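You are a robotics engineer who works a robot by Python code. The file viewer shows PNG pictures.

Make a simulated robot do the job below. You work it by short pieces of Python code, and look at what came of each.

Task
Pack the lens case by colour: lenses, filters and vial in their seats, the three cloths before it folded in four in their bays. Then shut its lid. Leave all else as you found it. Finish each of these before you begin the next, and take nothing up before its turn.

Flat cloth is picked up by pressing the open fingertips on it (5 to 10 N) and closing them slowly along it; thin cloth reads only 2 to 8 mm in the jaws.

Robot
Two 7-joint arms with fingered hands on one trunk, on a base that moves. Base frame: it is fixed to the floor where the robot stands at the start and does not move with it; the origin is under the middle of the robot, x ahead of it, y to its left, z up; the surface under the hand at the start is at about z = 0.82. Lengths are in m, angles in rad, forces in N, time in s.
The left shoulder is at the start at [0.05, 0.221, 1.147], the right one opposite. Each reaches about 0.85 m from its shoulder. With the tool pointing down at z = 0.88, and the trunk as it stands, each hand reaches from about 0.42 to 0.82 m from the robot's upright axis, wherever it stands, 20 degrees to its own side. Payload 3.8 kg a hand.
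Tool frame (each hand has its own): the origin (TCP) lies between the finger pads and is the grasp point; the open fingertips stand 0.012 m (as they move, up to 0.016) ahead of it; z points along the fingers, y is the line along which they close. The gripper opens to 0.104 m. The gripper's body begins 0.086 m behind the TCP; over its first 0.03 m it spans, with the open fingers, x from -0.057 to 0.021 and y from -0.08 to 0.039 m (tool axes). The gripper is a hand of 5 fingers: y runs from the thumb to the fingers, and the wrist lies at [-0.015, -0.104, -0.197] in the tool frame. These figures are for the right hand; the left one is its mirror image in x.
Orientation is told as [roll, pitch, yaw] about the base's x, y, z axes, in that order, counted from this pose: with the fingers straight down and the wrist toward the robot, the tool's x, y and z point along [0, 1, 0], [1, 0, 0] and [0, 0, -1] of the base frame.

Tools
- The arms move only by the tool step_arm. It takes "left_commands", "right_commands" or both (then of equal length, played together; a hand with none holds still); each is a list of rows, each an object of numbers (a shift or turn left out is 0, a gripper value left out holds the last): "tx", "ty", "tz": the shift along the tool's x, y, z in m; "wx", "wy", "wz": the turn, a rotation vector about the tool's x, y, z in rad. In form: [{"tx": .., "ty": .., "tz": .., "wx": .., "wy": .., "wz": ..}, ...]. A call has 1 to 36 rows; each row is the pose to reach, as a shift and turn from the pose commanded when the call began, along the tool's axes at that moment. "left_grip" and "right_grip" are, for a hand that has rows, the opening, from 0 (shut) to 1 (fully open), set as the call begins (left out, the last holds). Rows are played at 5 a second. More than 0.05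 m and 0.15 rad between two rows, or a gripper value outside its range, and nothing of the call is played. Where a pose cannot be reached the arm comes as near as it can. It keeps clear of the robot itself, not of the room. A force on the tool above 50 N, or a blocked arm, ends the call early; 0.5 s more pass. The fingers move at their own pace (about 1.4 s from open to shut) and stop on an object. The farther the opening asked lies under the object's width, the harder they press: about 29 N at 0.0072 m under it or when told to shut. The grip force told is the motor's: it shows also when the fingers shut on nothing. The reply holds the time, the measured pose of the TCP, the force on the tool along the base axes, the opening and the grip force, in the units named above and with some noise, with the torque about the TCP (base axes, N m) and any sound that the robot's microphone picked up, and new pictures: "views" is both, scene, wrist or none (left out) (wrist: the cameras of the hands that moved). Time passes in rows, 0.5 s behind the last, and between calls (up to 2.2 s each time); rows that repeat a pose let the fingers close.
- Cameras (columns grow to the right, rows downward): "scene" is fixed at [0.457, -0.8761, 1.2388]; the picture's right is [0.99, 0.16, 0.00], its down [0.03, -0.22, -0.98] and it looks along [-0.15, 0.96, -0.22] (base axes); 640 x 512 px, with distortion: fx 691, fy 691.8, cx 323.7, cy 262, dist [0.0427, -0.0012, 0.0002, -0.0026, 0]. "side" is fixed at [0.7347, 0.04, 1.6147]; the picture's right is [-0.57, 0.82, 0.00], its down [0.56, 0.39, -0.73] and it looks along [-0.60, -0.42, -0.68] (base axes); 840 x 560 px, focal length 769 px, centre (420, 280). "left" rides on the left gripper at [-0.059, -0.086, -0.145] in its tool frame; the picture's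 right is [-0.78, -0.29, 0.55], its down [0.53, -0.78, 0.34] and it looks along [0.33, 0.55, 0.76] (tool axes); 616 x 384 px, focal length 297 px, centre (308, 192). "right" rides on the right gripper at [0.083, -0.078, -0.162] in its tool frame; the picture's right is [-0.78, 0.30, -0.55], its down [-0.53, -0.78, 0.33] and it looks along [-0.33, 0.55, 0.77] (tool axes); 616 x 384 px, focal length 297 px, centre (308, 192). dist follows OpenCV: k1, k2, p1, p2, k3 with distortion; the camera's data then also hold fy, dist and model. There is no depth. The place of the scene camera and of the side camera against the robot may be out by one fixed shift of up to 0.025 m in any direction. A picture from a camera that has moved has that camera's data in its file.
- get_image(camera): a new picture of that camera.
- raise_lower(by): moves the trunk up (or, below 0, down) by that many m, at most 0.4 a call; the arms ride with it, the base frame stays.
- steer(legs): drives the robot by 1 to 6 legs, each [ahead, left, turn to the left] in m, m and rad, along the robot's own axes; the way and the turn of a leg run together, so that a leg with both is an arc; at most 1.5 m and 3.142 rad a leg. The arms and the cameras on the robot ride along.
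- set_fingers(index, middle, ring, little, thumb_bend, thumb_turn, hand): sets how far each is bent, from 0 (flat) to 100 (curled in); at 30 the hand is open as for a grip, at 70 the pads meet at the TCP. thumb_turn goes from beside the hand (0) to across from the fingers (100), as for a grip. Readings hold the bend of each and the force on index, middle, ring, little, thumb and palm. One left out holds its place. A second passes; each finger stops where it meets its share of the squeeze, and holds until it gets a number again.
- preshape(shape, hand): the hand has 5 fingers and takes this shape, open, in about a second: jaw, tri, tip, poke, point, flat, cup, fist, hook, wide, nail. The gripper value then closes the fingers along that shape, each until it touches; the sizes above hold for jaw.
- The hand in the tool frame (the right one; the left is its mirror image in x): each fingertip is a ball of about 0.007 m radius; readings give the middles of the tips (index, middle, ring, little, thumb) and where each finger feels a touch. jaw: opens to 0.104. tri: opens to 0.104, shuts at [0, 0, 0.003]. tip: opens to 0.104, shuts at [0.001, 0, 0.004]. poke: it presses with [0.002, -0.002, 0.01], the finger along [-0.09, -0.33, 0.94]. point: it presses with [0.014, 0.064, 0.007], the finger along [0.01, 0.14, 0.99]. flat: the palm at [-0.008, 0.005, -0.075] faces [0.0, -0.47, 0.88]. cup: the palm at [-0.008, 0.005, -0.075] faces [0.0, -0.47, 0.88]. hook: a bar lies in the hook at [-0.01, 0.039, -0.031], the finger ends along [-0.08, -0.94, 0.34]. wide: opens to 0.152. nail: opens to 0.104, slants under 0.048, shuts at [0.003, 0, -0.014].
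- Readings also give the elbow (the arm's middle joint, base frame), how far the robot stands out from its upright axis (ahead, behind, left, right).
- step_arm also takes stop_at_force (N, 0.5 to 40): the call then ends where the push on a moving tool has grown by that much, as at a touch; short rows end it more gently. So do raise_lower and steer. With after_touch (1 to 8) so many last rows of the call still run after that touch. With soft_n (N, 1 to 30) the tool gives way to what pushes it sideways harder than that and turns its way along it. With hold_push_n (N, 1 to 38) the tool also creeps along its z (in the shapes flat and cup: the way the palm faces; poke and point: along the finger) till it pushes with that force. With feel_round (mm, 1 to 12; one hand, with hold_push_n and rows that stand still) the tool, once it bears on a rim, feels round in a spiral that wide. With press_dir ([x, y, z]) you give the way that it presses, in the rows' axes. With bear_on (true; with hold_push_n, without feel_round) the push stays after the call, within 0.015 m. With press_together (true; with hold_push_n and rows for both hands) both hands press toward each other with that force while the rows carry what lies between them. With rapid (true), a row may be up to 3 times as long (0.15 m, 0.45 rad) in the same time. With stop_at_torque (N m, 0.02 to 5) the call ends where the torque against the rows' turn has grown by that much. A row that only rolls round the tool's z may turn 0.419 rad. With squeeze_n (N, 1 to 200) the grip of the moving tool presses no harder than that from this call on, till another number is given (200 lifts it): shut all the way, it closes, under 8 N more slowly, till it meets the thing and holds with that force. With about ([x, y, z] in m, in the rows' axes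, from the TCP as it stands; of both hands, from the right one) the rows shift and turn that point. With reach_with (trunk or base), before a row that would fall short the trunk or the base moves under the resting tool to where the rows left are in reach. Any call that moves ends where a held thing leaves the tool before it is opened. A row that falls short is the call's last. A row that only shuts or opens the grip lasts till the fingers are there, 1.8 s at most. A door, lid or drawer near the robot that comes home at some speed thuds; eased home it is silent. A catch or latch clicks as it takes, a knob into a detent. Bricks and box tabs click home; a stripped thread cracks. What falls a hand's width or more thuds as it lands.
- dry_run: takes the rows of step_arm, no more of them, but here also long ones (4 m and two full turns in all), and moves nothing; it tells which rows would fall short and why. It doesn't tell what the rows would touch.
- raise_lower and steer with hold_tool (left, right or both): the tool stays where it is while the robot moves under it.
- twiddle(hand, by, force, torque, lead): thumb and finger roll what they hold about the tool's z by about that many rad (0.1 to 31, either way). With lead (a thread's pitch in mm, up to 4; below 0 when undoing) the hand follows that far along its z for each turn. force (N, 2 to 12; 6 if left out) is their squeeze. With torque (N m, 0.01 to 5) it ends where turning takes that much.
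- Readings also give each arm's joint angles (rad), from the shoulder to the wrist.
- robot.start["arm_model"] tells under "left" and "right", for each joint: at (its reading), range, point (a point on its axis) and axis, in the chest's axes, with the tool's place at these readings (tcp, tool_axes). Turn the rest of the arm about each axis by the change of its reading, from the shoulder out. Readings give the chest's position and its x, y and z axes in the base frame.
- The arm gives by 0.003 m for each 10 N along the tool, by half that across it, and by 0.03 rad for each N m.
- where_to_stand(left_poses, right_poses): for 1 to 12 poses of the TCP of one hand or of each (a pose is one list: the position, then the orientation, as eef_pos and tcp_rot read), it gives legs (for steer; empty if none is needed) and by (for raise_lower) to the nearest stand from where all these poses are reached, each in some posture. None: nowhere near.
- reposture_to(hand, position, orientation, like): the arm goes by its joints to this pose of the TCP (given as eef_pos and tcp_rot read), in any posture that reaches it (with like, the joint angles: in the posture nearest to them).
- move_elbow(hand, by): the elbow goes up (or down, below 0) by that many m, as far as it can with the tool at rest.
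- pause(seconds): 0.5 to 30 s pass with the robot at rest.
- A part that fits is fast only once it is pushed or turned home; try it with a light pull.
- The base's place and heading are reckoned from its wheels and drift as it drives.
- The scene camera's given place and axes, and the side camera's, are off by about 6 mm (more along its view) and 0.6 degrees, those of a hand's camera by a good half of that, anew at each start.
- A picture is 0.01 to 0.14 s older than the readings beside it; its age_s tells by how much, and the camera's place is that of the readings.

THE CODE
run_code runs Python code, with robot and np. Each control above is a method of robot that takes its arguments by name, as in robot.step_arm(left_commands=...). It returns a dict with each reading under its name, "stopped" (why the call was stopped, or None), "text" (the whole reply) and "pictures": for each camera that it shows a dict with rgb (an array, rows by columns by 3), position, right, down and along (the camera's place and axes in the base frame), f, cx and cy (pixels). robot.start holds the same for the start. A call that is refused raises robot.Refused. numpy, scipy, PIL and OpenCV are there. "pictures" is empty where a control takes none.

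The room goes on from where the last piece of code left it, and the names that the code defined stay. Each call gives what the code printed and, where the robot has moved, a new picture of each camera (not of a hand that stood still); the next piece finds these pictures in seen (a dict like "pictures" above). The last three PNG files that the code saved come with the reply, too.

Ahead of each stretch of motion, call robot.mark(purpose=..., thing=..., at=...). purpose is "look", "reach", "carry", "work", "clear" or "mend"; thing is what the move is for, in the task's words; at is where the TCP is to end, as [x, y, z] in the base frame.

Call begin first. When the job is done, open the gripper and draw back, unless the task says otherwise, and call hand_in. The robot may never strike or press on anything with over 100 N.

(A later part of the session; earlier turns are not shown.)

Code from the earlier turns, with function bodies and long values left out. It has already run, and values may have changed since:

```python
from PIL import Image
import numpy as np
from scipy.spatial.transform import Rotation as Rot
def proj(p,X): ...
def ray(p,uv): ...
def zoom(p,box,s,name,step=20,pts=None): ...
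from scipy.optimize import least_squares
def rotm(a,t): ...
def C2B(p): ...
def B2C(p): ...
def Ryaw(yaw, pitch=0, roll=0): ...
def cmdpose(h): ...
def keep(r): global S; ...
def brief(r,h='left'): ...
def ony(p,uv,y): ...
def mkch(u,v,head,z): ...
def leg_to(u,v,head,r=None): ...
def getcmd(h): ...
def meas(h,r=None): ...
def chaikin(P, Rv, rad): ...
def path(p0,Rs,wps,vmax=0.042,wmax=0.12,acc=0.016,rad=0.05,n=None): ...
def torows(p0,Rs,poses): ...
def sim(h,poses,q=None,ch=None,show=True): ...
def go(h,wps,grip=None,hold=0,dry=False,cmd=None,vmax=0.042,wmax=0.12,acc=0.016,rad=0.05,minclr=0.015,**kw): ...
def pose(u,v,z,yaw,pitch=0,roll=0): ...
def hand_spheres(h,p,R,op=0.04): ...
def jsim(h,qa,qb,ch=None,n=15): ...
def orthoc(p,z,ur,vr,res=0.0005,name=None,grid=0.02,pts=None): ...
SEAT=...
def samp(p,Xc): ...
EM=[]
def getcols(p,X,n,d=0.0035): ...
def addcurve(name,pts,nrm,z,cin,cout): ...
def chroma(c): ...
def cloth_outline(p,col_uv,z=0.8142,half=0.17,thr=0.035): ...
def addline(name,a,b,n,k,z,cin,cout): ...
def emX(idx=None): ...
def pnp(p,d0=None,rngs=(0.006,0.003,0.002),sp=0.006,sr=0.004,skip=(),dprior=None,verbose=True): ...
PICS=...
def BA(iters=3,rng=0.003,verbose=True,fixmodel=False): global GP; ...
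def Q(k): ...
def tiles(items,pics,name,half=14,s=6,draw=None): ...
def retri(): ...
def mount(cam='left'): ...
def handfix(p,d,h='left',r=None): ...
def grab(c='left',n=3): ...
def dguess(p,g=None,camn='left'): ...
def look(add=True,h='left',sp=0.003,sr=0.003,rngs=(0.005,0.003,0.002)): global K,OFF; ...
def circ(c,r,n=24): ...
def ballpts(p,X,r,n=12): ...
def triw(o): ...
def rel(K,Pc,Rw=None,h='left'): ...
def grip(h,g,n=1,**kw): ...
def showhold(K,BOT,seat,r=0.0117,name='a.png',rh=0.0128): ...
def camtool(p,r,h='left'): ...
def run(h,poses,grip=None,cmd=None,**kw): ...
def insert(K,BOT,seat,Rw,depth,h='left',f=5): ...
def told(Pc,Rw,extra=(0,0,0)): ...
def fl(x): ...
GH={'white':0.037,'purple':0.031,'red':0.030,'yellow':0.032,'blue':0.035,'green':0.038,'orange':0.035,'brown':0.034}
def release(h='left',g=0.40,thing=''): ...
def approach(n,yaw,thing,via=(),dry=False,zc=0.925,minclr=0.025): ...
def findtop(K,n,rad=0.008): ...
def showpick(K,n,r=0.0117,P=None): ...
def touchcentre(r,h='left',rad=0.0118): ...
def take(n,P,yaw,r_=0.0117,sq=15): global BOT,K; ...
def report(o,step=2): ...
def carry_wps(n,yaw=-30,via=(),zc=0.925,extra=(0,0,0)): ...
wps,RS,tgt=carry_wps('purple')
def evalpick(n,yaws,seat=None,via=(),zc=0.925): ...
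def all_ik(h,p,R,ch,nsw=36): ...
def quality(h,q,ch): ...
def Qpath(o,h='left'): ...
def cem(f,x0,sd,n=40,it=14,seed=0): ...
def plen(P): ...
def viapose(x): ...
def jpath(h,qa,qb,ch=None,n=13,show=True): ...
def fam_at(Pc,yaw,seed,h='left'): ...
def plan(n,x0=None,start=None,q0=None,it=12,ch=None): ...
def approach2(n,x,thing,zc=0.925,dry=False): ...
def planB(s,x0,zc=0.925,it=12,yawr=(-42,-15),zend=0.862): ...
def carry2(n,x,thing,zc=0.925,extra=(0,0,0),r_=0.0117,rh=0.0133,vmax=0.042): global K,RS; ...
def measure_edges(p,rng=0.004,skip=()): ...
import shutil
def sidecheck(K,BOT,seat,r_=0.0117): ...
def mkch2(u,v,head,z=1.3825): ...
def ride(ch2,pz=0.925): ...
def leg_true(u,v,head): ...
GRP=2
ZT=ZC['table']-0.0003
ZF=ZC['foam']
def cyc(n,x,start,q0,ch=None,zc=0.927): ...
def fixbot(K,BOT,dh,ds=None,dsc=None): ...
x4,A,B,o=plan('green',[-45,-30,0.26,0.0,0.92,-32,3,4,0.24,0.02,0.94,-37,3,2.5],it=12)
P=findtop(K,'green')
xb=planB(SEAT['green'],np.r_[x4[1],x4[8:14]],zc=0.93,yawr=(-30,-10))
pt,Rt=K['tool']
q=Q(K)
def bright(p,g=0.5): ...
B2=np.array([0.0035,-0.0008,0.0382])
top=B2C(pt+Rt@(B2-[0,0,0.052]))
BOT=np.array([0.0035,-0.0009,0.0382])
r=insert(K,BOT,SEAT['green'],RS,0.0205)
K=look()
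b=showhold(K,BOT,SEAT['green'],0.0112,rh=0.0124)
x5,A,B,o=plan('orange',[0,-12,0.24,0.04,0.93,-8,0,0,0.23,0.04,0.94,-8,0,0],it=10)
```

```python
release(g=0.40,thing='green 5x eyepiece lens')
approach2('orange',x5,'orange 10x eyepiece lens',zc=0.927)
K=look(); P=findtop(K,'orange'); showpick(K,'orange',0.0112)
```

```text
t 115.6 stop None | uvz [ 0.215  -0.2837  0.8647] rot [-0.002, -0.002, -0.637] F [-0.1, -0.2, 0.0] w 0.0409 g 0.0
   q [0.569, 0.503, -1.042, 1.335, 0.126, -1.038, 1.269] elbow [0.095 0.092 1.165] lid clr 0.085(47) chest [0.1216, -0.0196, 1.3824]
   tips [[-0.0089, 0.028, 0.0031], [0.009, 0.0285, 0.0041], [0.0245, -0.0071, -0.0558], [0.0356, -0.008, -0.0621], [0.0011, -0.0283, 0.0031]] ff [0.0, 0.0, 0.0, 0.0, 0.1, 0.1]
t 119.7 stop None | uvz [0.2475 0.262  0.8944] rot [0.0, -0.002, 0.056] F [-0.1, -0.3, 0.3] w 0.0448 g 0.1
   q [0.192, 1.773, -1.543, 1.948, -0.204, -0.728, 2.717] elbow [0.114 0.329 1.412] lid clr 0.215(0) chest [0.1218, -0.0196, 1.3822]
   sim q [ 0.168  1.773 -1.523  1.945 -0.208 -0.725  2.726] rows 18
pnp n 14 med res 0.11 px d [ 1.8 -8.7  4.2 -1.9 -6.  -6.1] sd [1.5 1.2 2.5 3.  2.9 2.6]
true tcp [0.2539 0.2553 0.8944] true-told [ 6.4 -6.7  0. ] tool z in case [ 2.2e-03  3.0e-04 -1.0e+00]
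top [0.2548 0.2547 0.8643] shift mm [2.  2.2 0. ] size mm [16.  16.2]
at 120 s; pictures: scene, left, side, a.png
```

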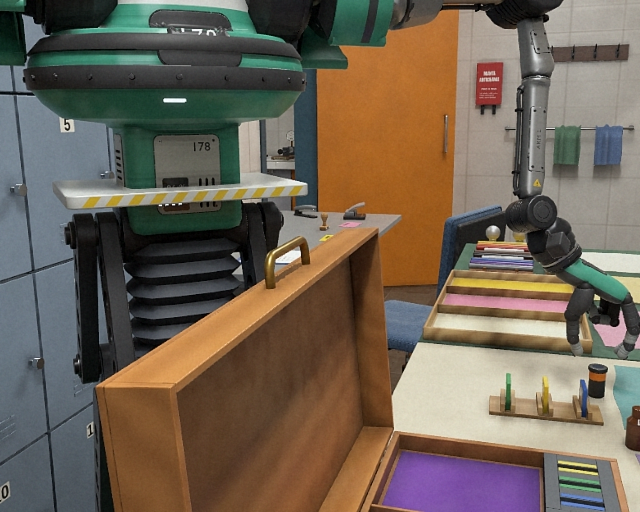

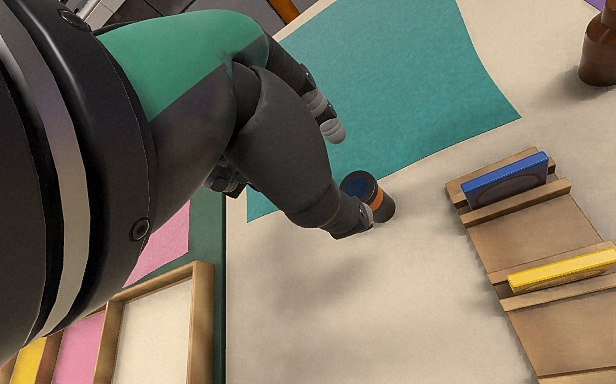

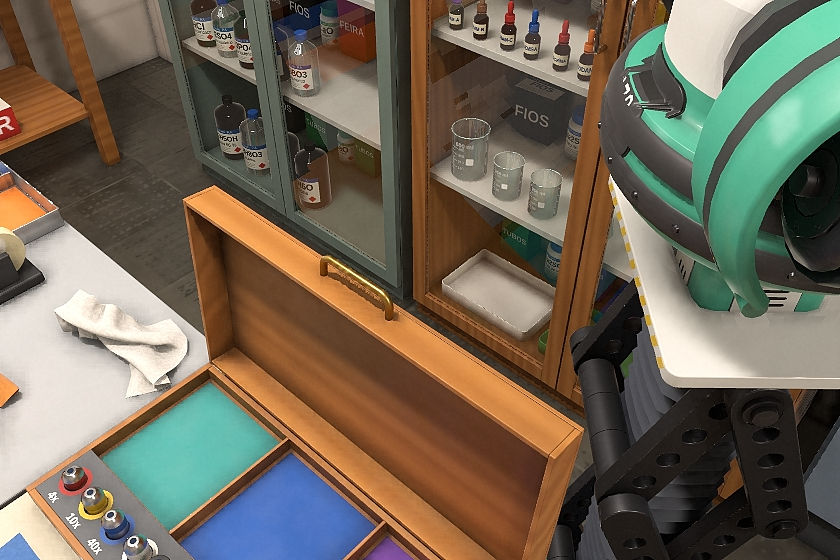

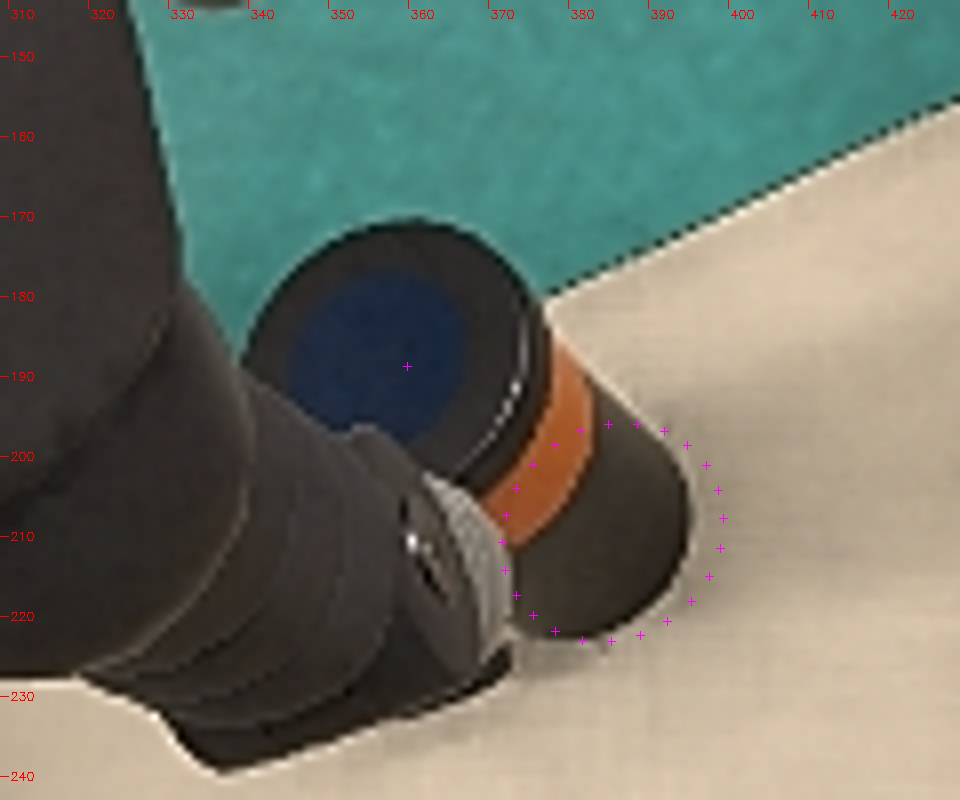

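```python
Korange=K
def take(n,P,yaw,r_=0.0117,sq=15):
    global BOT,K
    Rw=Ryaw(np.radians(yaw)); pg=np.array([P[0],P[1],ZT+GH[n]]); K0=K
    h0=B2C(K['tool'][0])[2]-pg[2]
    go('left',[rel(K,pg+[0,0,max(h0-0.012,0.01)],Rw),rel(K,pg,Rw)],rad=0.01,acc=0.012,minclr=0.015)
    r=grip('left',0,squeeze_n=sq); K=follow(K0); pt,Rt=K['tool']
    BOT=(C2B([P[0],P[1],ZT])-pt)@Rt; print('bottom in tool (if unmoved)',np.round(BOT*1e3,1),'touch centre',touchcentre(r,rad=r_),r['left_touch'])
    showpick(K,n,r_,P); return r
def follow(K0,h='left'):
    p=grab(h); d=K0['d'].copy(); d[:3]+=np.cross(d[3:],np.array(p['position'])-np.array(K0['p']['position']))
    K1=dict(p=p,cam=h,g=GRP,d=d,S=S); K1['tool']=handfix(p,d,h); return K1
GH['orange']=0.036
r=take('orange',P-[0.0006,0.0005,0],x5[0],0.0112); shutil.copy('a.png','b.png')
assert r['left_width']>0.008
BOT=BOT-[0,0,0.0015]
xb=planB(SEAT['orange'],np.r_[x5[1],x5[8:14]],zc=0.932,yawr=(-25,0))
r=carry2('orange',xb,'orange 10x eyepiece lens',zc=0.932,extra=(-0.001,-0.001,0.001),r_=0.0112,rh=0.0124); print(r['left_fingertips'],r['left_finger forces'],touchcentre(r,rad=0.0112),BOT)
def showhold2(K,BOT,seat,r=0.0112,rh=0.0124,hgt=0.046,rt=0.013):
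    pt,Rt=K['tool']; q=Q(K); b=B2C(pt+Rt@BOT); top=B2C(pt+Rt@(BOT-[0,0,hgt])); c=proj(q,C2B(b)[None])[0].astype(int)
    zoom(bright(q,0.6),(c[0]-55,c[1]-55,c[0]+40,c[1]+35),12,'a.png',10,np.vstack([proj(q,C2B(circ(b,r))),proj(q,C2B(circ(top,rt))),proj(q,C2B(circ(seat,rh,12)))])); print('bottom-seat',np.round((b-seat)*1e3,1))
showhold2(K,BOT,SEAT['orange'])
```

```text
t 120.8 stop None | uvz [0.2481 0.2608 0.8544] rot [0.0, -0.002, 0.058] F [0.3, -0.1, 0.0] w 0.0448 g 0.1
   q [0.183, 1.639, -1.552, 1.819, -0.227, -0.737, 2.74] elbow [0.119 0.325 1.373] lid clr 0.215(0) chest [0.1218, -0.0194, 1.3822]
   sim q [ 0.186  1.638 -1.555  1.816 -0.231 -0.734  2.742] rows 4
t 122.7 stop None | uvz [0.2481 0.2608 0.8547] rot [0.002, -0.002, 0.058] F [0.0, 0.3, 0.3] w 0.0136 g 15.0
   q [0.183, 1.641, -1.552, 1.82, -0.227, -0.738, 2.738] elbow [0.119 0.324 1.374] lid clr 0.215(0) chest [0.1217, -0.0194, 1.3822]
   tips [[-0.01, 0.0092, 0.0034], [0.0098, 0.0146, 0.0049], [0.0246, -0.0071, -0.0591], [0.0361, -0.0071, -0.0647], [-0.0012, -0.0175, 0.0031]] ff [5.8, 8.1, 0.1, 0.0, 12.2, 0.1]
bottom in tool (if unmoved) [ 0.2 -0.6 36.7] touch centre [ 0.00336666 -0.00072071  0.00373333] [[-0.0061, 0.0053, 0.0039], [0.0075, 0.0098, 0.004], None, None, [0.0011, -0.0118, 0.0033]]
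cost 1.25 [0.0, 0.23, 0.02, 0.93, 4.75, 0.05, 0.05] {'clr': 1.55, 'q6': 1.62, 'lim': 1.1, 'elb': 4.03, 'dq': 1.81, 'err': 1.49} len 0.63 rows 17 minclr row 16 sph 27 end q [ 0.65  0.52 -1.2   1.36  0.17 -1.38  1.81] [0.11 0.08 1.18] end clr 0.070
t 126.5 stop None | uvz [ 0.2166 -0.2357  0.8936] rot [0.0, 0.0, -0.108] F [-0.1, -0.1, -0.1] w 0.0119 g 10.8
   q [0.691, 0.574, -1.218, 1.464, 0.225, -1.449, 1.812] elbow [0.12  0.091 1.189] lid clr 0.074(27) chest [0.1218, -0.0191, 1.3822]
   sim q [ 0.662  0.567 -1.178  1.466  0.199 -1.449  1.787] rows 17
pnp n 166 med res 0.07 px d [-8.3 -8.7  5.1 -5.  -8.  -7.8] sd [0.2 0.3 0.2 0.9 1.1 0.5]
true tcp [ 0.2139 -0.2445  0.8946] true-told [-2.7 -8.7  1. ] tool z in case [ 0.0029 -0.0019 -1.    ]
bottom-seat mm [ 1.8  1.8 11.3]
[[-0.0028, 0.0036, 0.0026], [0.0076, 0.0117, 0.0045], None, None, [0.0021, -0.0109, 0.0033]]
[[-0.0079, 0.005, 0.0031], [0.0096, 0.0149, 0.0046], [0.0249, -0.0051, -0.0657], [0.0367, -0.0053, -0.0706], [-0.0003, -0.015, 0.0024]] [5.0, 10.8, 0.1, 0.0, 10.2, 0.0] [ 0.00738329 -0.00023728  0.00346667] [ 0.00016394 -0.00057559  0.03524555]
bottom-seat [ 1.8  1.8 11.3]
at 127 s; pictures: scene, left, side, b.png, a.png
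```

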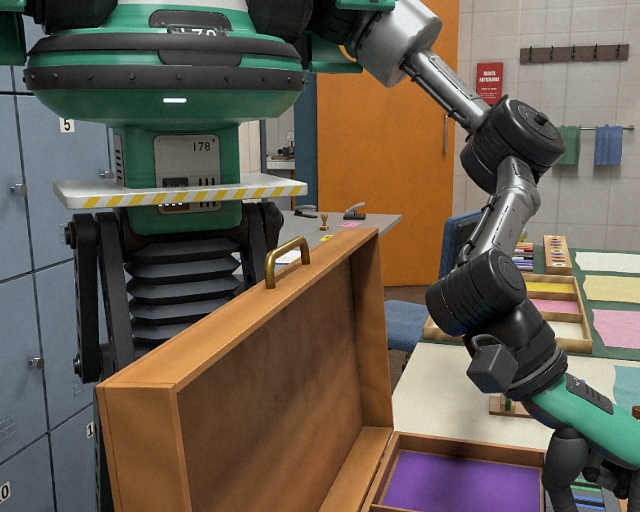

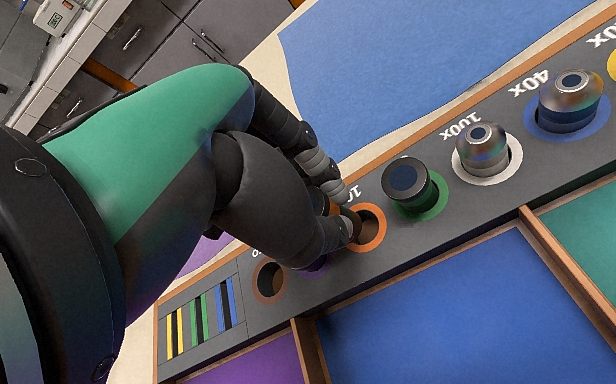

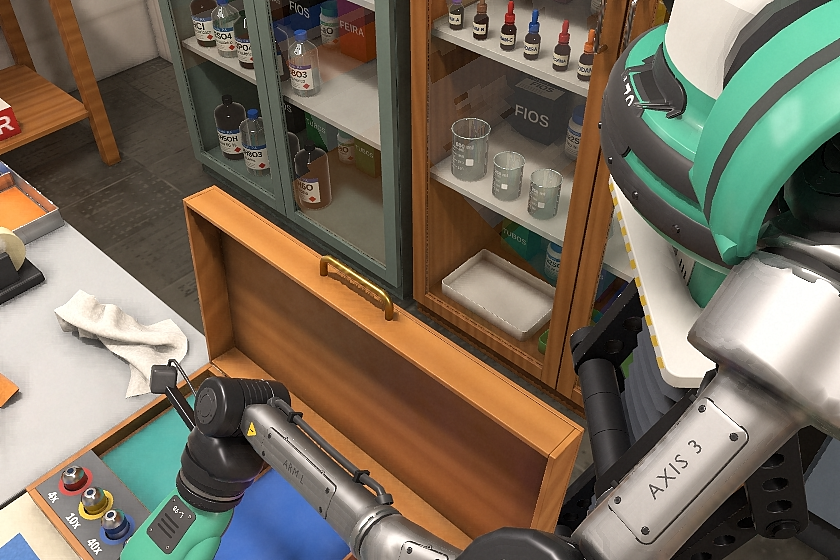

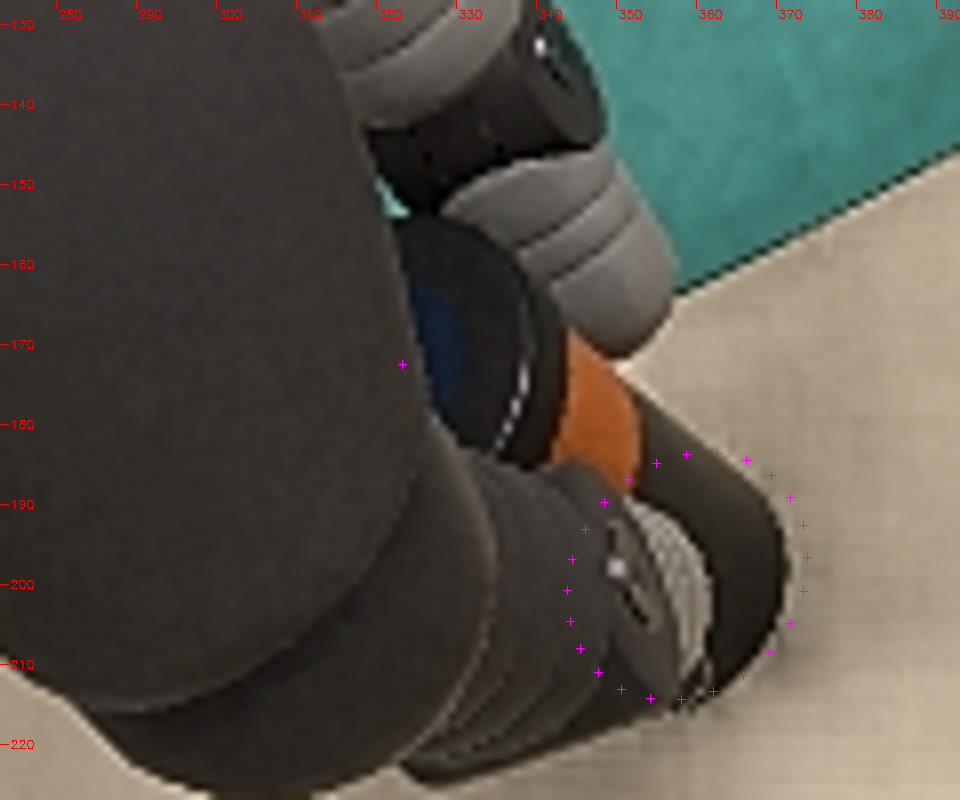

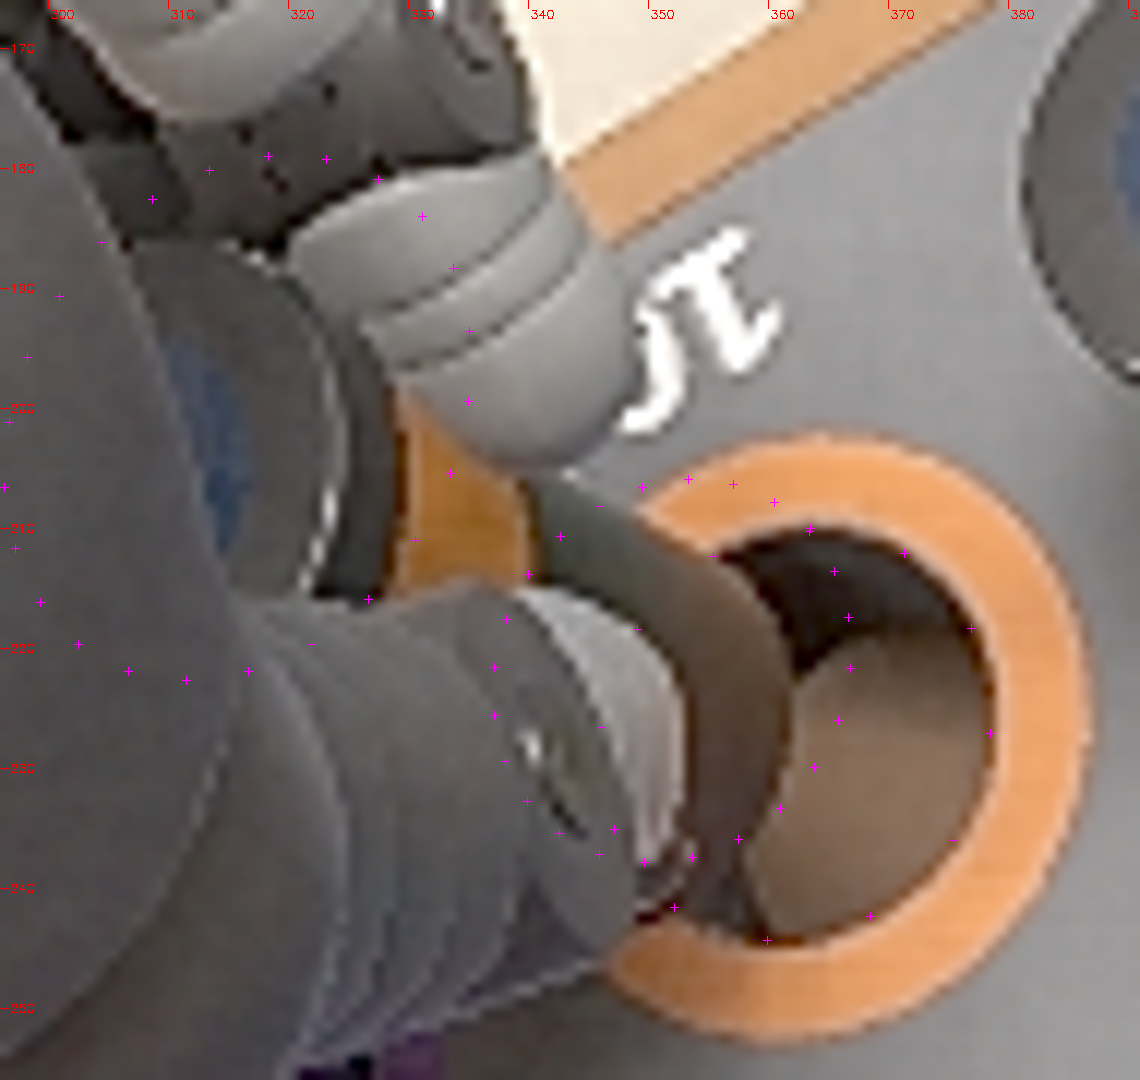

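```python
K=look(False); pt,Rt=K['tool']; q=Q(K)
def fitcirc(K,pix,z,r,x0):
    pt,Rt=K['tool']; q=Q(K); P=[]
    for uv in pix:
        c,d=ray(q,uv); ct=(c-pt)@Rt; dt=d@Rt; P.append((ct+dt*(z-ct[2])/dt[2])[:2])
    P=np.array(P); s=least_squares(lambda c:np.linalg.norm(P-c,axis=1)-r,x0); print('centre',np.round(s.x*1e3,1),'res',np.round(s.fun*1e3,1)); return np.r_[s.x,z]
tp=lambda x,y:(296+x/12,166+y/12)
B2=fitcirc(K,[tp(735,566),tp(772,612),tp(790,665),tp(793,720),tp(778,785),tp(748,840),tp(700,895)],0.0352,0.0112,[0.004,0])
T2=fitcirc(K,[tp(190,242),tp(265,262),tp(320,320),tp(345,410),tp(335,500),tp(308,585)],0.0352-0.046,0.013,[0.006,0])
showhold2(K,B2,SEAT['orange'])
```

```text
pnp n 164 med res 0.07 px d [-8.3 -8.7  5.  -4.9 -8.2 -7.7] sd [0.2 0.3 0.2 0.9 1.2 0.6]
true tcp [ 0.2139 -0.2445  0.8946] true-told [-2.7 -8.7  1. ] tool z in case [ 0.0031 -0.0017 -1.    ]
centre [ 4.4 -2. ] res [ 0.2  0.1 -0.1 -0.1 -0.1 -0.1  0.4]
centre [ 7.3 -0.7] res [-0.3  0.1  0.2  0.1 -0.2 -0.1]
bottom-seat [ 0.4  6.  11.3]
at 127 s; pictures: a.png
```

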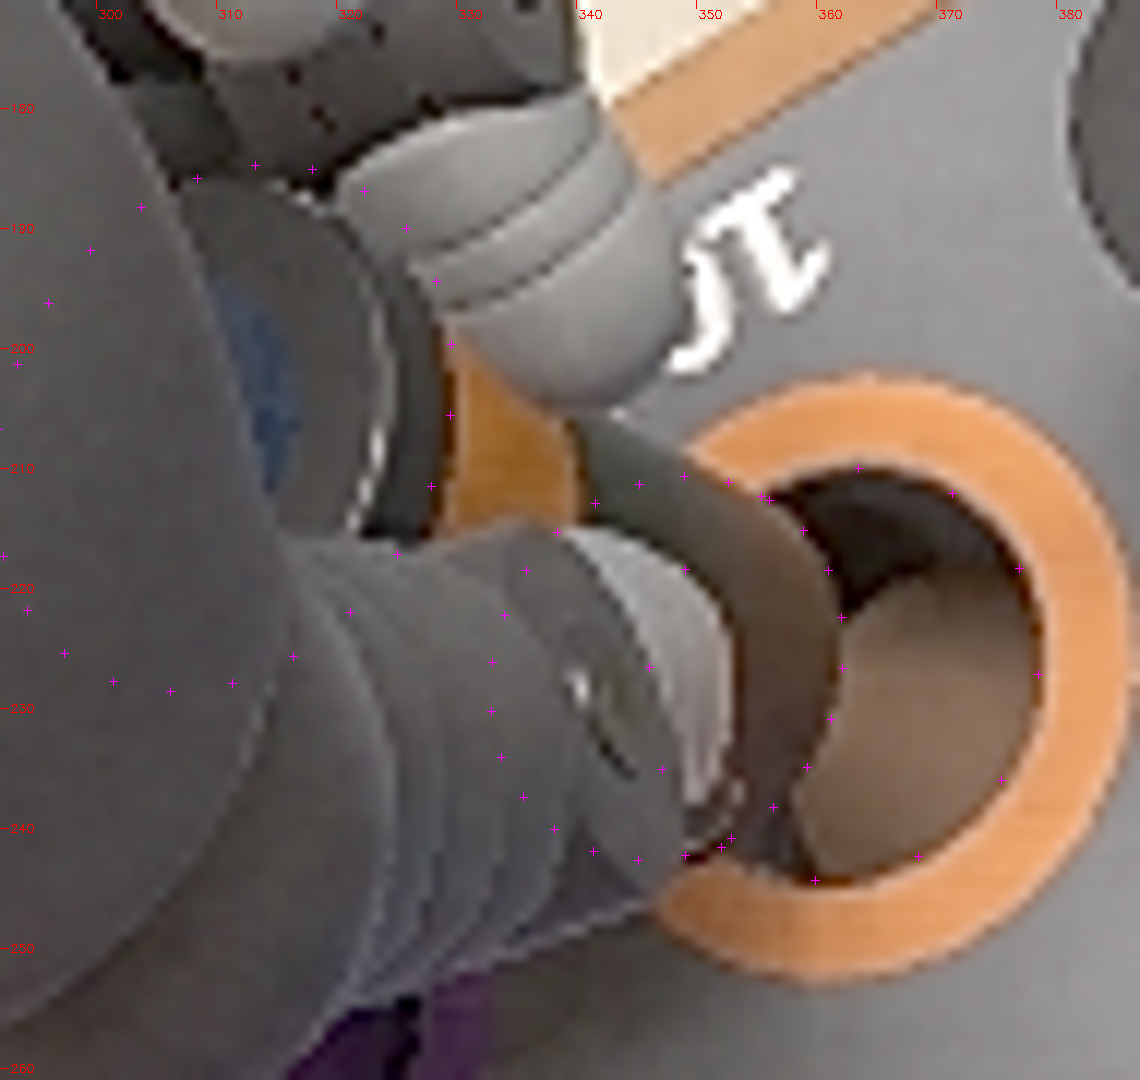

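```python
a=np.array([-0.055,-0.015,1]); a/=np.linalg.norm(a)
RS2=RS@Rot.align_vectors([[0,0,1]],[a])[0].as_matrix(); print(RS2@a)
BOT=np.array([0.0046,-0.0020,0.0350])
r=insert(K,BOT,SEAT['orange'],RS2,0.0195); print(r['left_touch'],r['left_fingertips'])
K=look(); showhold2(K,BOT,SEAT['orange'])
```

```text
[ 2.94908937e-18  3.76976694e-18 -1.00000000e+00]
t 128.9 stop None | uvz [ 0.216  -0.2441  0.8623] rot [0.057, -0.012, -0.11] F [0.0, 0.5, -0.2] w 0.0105 g 10.9
   q [0.696, 0.464, -1.243, 1.283, 0.194, -1.415, 1.789] elbow [0.104 0.064 1.179] lid clr 0.069(27) chest [0.1217, -0.0196, 1.3823]
[[-0.0038, 0.0026, 0.0031], [0.0071, 0.0112, 0.0034], None, None, [0.0019, -0.0106, 0.003]] [[-0.0103, 0.0048, 0.0043], [0.008, 0.0147, 0.0042], [0.0249, -0.0051, -0.0657], [0.0367, -0.0053, -0.0706], [0.0, -0.0163, 0.0034]]
pnp n 125 med res 0.12 px d [-8.6 -9.   5.7 -6.3 -9.7 -8.8] sd [0.2 0.2 0.3 0.9 1.5 0.7]
true tcp [ 0.2134 -0.2531  0.8641] true-told [-2.6 -9.   1.8] tool z in case [ 0.016   0.0541 -0.9984]
bottom-seat [  0.3  -0.5 -18.6]
at 129 s; pictures: scene, left, side, a.png
```

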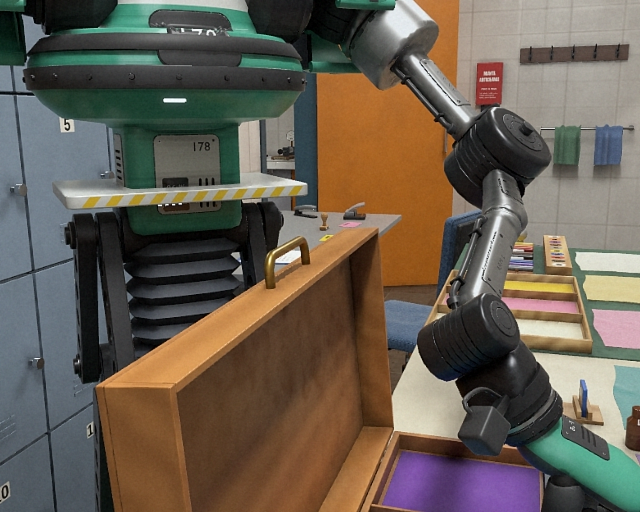

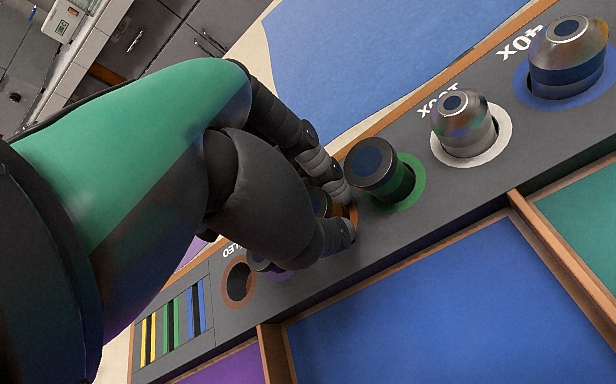

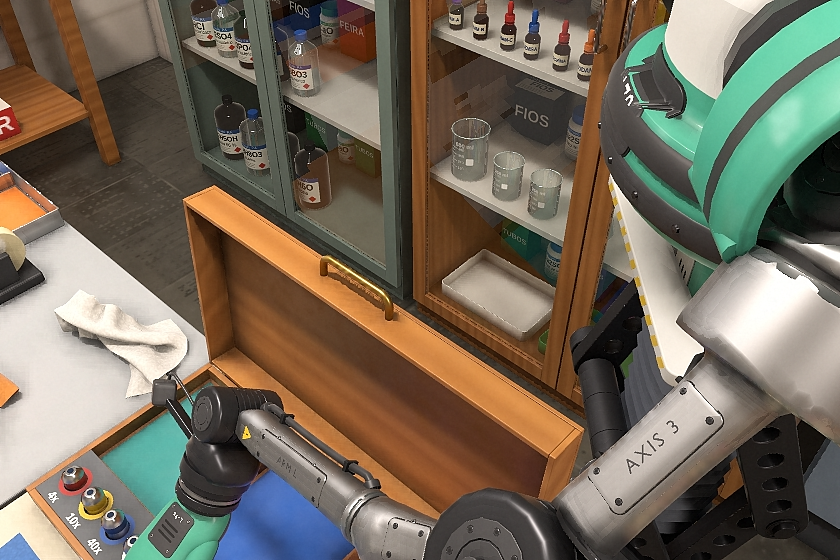

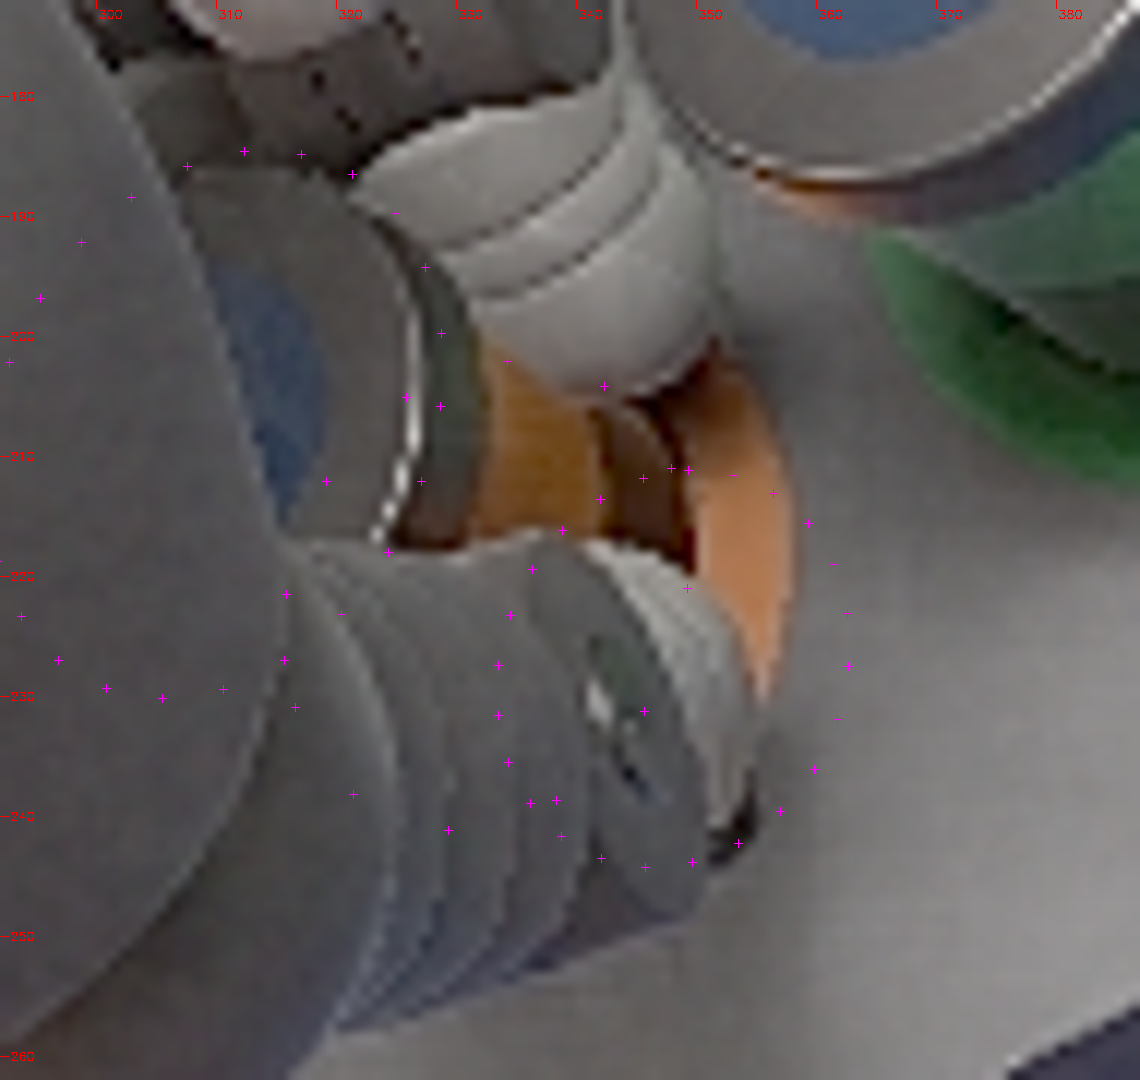

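```python
for i,k in enumerate(PICS): print(i,k['cam'],k['g'],np.round(B2C(k['p']['position']),2),len(k['M']),end=' | ')
FIL={'blue':np.array([0.2318,0.179,0.863]),'yellow':np.array([0.1830,0.177,0.863]),'green':np.array([0.134,0.177,0.863])}
def boxpts(c,hx,hy,hz,yaw=0):
    Rz=rotm([0,0,1],yaw); return np.array([c+Rz@np.array([a*hx,b*hy,z]) for z in(0,-hz) for a in(-1,1) for b in(-1,1)])
def drawf(p): return np.vstack([proj(p,C2B(boxpts(c,0.0025,0.019,0.038))) for c in FIL.values()])
zoom(Q(Korange),(436,130,616,310),6,'a.png',10,drawf(Q(Korange)))
zoom(Q(PICS[5]),(485,362,610,430),10,'b.png',10,drawf(Q(PICS[5])))
k=PICS[17]; zoom(Q(k),(160,262,290,350),9,'c.png',10,drawf(Q(k)))
for n in('yellow','green','blue'):
    g=lambda s:np.mean([e['uv'] for e in EM if e['name']=='f_%s_%s'%(n,s)],0)
    print(n,g('l'),g('r'),g('f'),g('n'))
```

```text
0 left 0 [ 0.04 -0.01  1.27] 191 | 1 right 0 [-0.06 -0.29  1.36] 345 | 2 left 0 [ 0.04 -0.01  1.46] 250 | 3 right 0 [-0.06 -0.29  1.55] 366 | 4 left 1 [ 0.16 -0.34  1.2 ] 221 | 5 scene 0 [ 0.16 -0.8   1.24] 53 | 6 side 0 [0.31 0.14 1.61] 88 | 7 left 1 [ 0.33 -0.21  1.05] 49 | 8 left 1 [ 0.33 -0.21  1.  ] 37 | 9 left 1 [ 0.11 -0.33  1.03] 179 | 10 left 1 [ 0.11 -0.33  1.  ] 130 | 11 left 1 [0.11 0.1  1.04] 96 | 12 left 1 [ 0.09 -0.19  1.04] 161 | 13 left 1 [ 0.09 -0.2   1.02] 119 | 14 left 1 [-0.02  0.15  1.04] 36 | 15 left 1 [ 0.1  -0.45  1.05] 60 | 16 left 1 [ 0.11 -0.45  1.01] 43 | 17 left 1 [-0.1   0.19  1.05] 46 | 18 left 1 [ 0.11 -0.42  1.04] 98 | 19 left 1 [ 0.11 -0.42  1.01] 71 | 20 left 2 [ 0.13 -0.3   1.08] 178 | 21 left 2 [-0.06  0.39  1.05] 47 | 22 left 2 [ 0.11 -0.38  1.04] 129 | 23 left 2 [ 0.11 -0.38  1.01] 100 | 24 left 2 [-0.07  0.18  1.05] 27 | 25 left 2 [ 0.1  -0.3   1.05] 172 | 26 left 2 [ 0.1  -0.3   1.02] 119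 | 27 left 2 [0.16 0.2  1.03] 14 | 28 left 2 [ 0.13 -0.29  1.03] 166 | 29 left 2 [ 0.13 -0.31  0.99] 125 | yellow [ 0.2115     -0.02527143] [ 0.2115     -0.04726421] [ 0.23060881 -0.035     ] [ 0.19072978 -0.035     ]
green [ 0.2115     -0.05994748] [ 0.2115     -0.08244518] [ 0.23171128 -0.07      ] [ 0.19036801 -0.07      ]
blue [ 0.2115     -0.09565084] [ 0.2115     -0.11679514] [ 0.23066303 -0.105     ] [ 0.19123023 -0.105     ]
at 129 s; pictures: a.png, b.png, c.png
```

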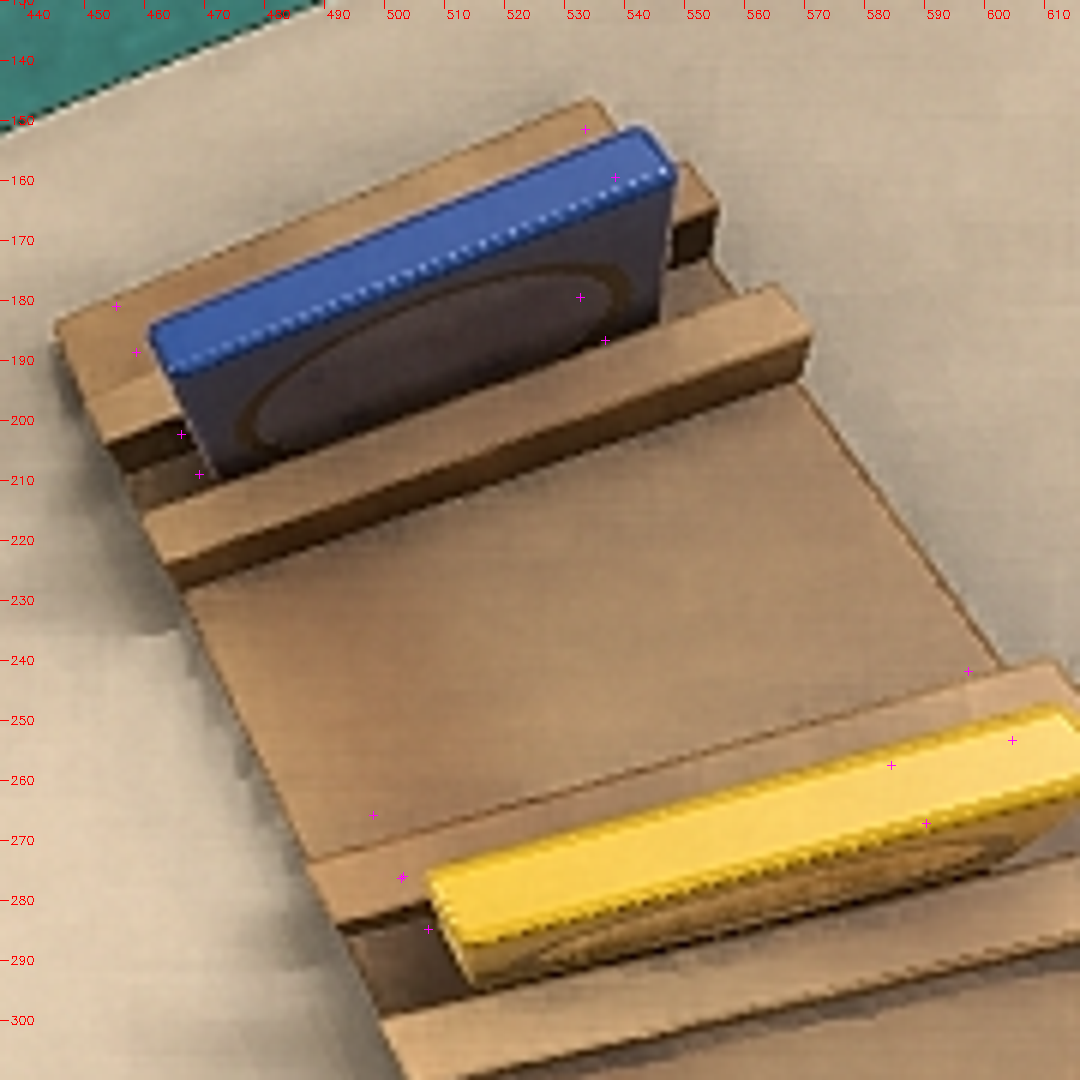

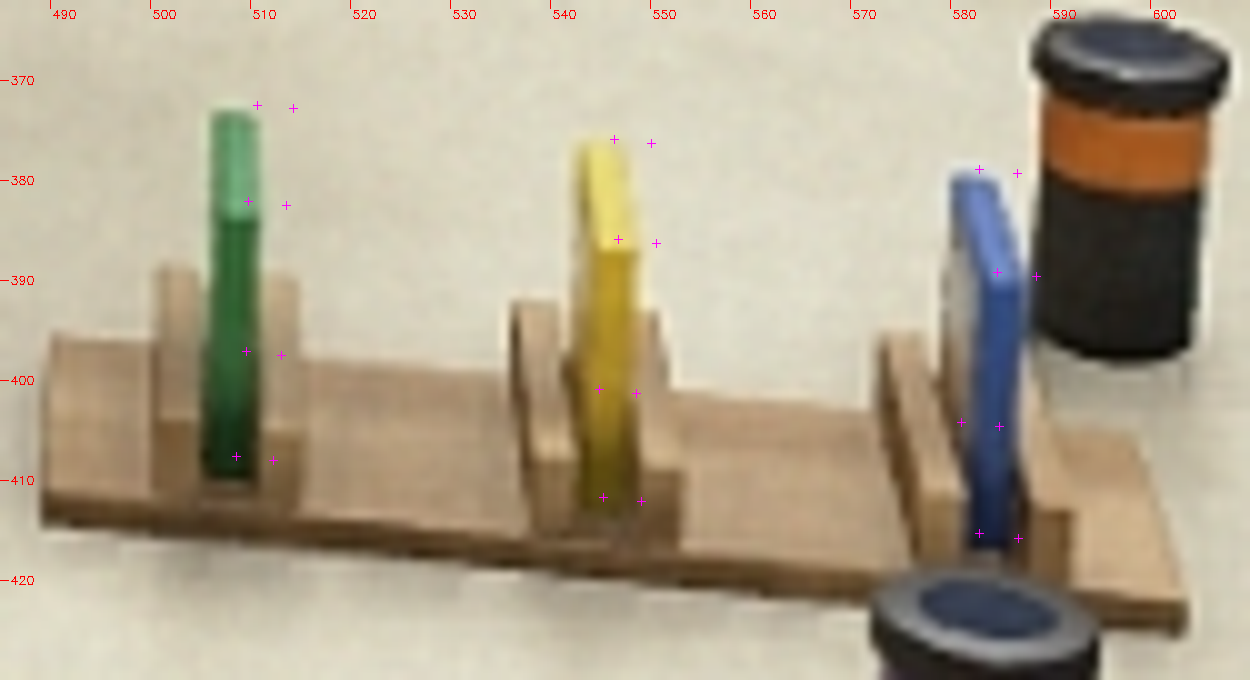

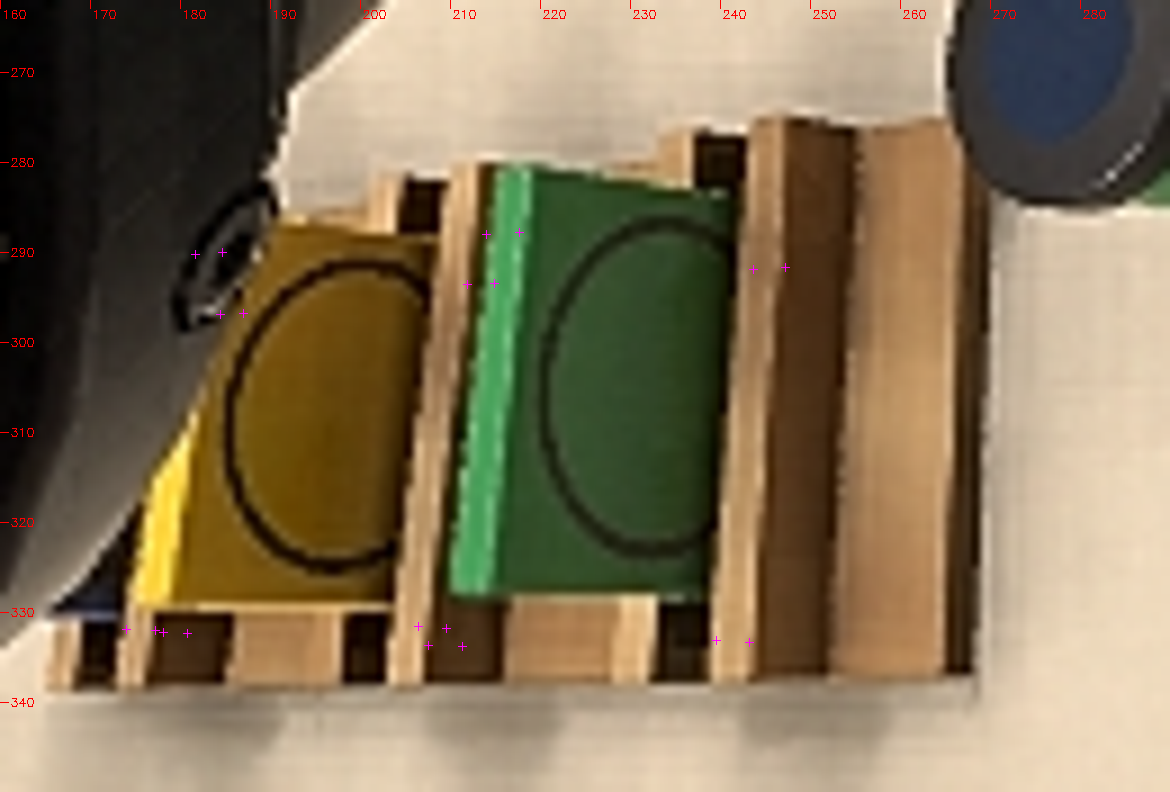

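```python
a=orthoc(Q(PICS[11]),ZF,(0.18,0.245),(-0.125,-0.015),0.00015,None,0.01); b=orthoc(Q(PICS[28]),ZF,(0.18,0.245),(-0.125,-0.015),0.00015,None,0.01)
c=orthoc(Q(PICS[12]),ZF,(0.18,0.245),(-0.125,-0.015),0.00015,None,0.01); d=orthoc(Q(PICS[2]),ZF,(0.18,0.245),(-0.125,-0.015),0.00015,None,0.01)
Image.fromarray(np.vstack([np.hstack([a,b]),np.hstack([c,d])])).save('a.png')
A_=lambda x,y:(436+x/6,130+y/6); B_=lambda x,y:(485+x/10,362+y/10); C_=lambda x,y:(160+x/9,262+y/9)
# corners of the top face: (su,sv)
FO={'blue':[(27,(1,1),A_(148,326)),(27,(-1,1),A_(172,378)),(27,(1,-1),A_(643,123)),(27,(-1,-1),A_(680,182)),(5,(-1,1),B_(951,173)),(5,(1,1),B_(995,174)),(5,(-1,-1),B_(975,279)),(5,(1,-1),B_(1019,281))],
'yellow':[(27,(1,1),A_(426,876)),(27,(-1,1),A_(462,946)),(27,(1,-1),A_(1054,701)),(5,(-1,1),B_(579,141)),(5,(1,1),B_(623,143)),(5,(-1,-1),B_(592,248)),(5,(1,-1),B_(637,249)),(17,(1,1),C_(133,605)),(17,(-1,1),C_(171,605))],
'green':[(5,(-1,1),B_(213,109)),(5,(1,1),B_(257,111)),(5,(-1,-1),B_(214,215)),(5,(1,-1),B_(258,217)),(17,(1,-1),C_(497,165)),(17,(-1,-1),C_(536,167)),(17,(1,1),C_(448,594)),(17,(-1,1),C_(494,594))]}
for n,ob in FO.items():
    def rs(x):
        Rz=rotm([0,0,1],x[3]); return np.r_[np.concatenate([proj(Q(PICS[i]),C2B(x[:3]+Rz@np.array([s[0]*x[4],s[1]*x[5],0]))[None])[0]-uv for i,s,uv in ob]),(x[4]-0.003)/0.001,(x[5]-0.02)/0.002]
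    s=least_squares(rs,np.r_[FIL[n],0,0.003,0.02],x_scale=0.001); print(n,np.round(s.x,4),np.round(s.fun,1)); FIL[n]=s.x[:3]
```

```text
blue [0.2291 0.1764 0.8633 0.0325 0.0029 0.0199] [-0.2 -0.1  0.2  0.  -0.1  0.5  0.3 -0.1  0.  -0.3 -0.  -0.1  0.4 -0.1
  0.6  0.1 -0.1 -0.1]
yellow [0.1787 0.1745 0.8641 0.0465 0.0027 0.0196] [ 0.  -0.8  0.2 -0.6  0.1 -0.3 -0.5 -0.8 -0.9 -0.7 -0.2 -1.1 -0.5 -0.8
  1.8  0.8  1.1  0.6 -0.3 -0.2]
green [0.13   0.1715 0.8644 0.0415 0.003  0.0199] [ 0.5 -0.5  0.5 -0.4  0.5 -0.8  0.7 -0.6  0.5  0.3  0.7 -0.6  0.6  0.
  0.2 -0.1  0.  -0.1]
at 129 s; pictures: a.png
```

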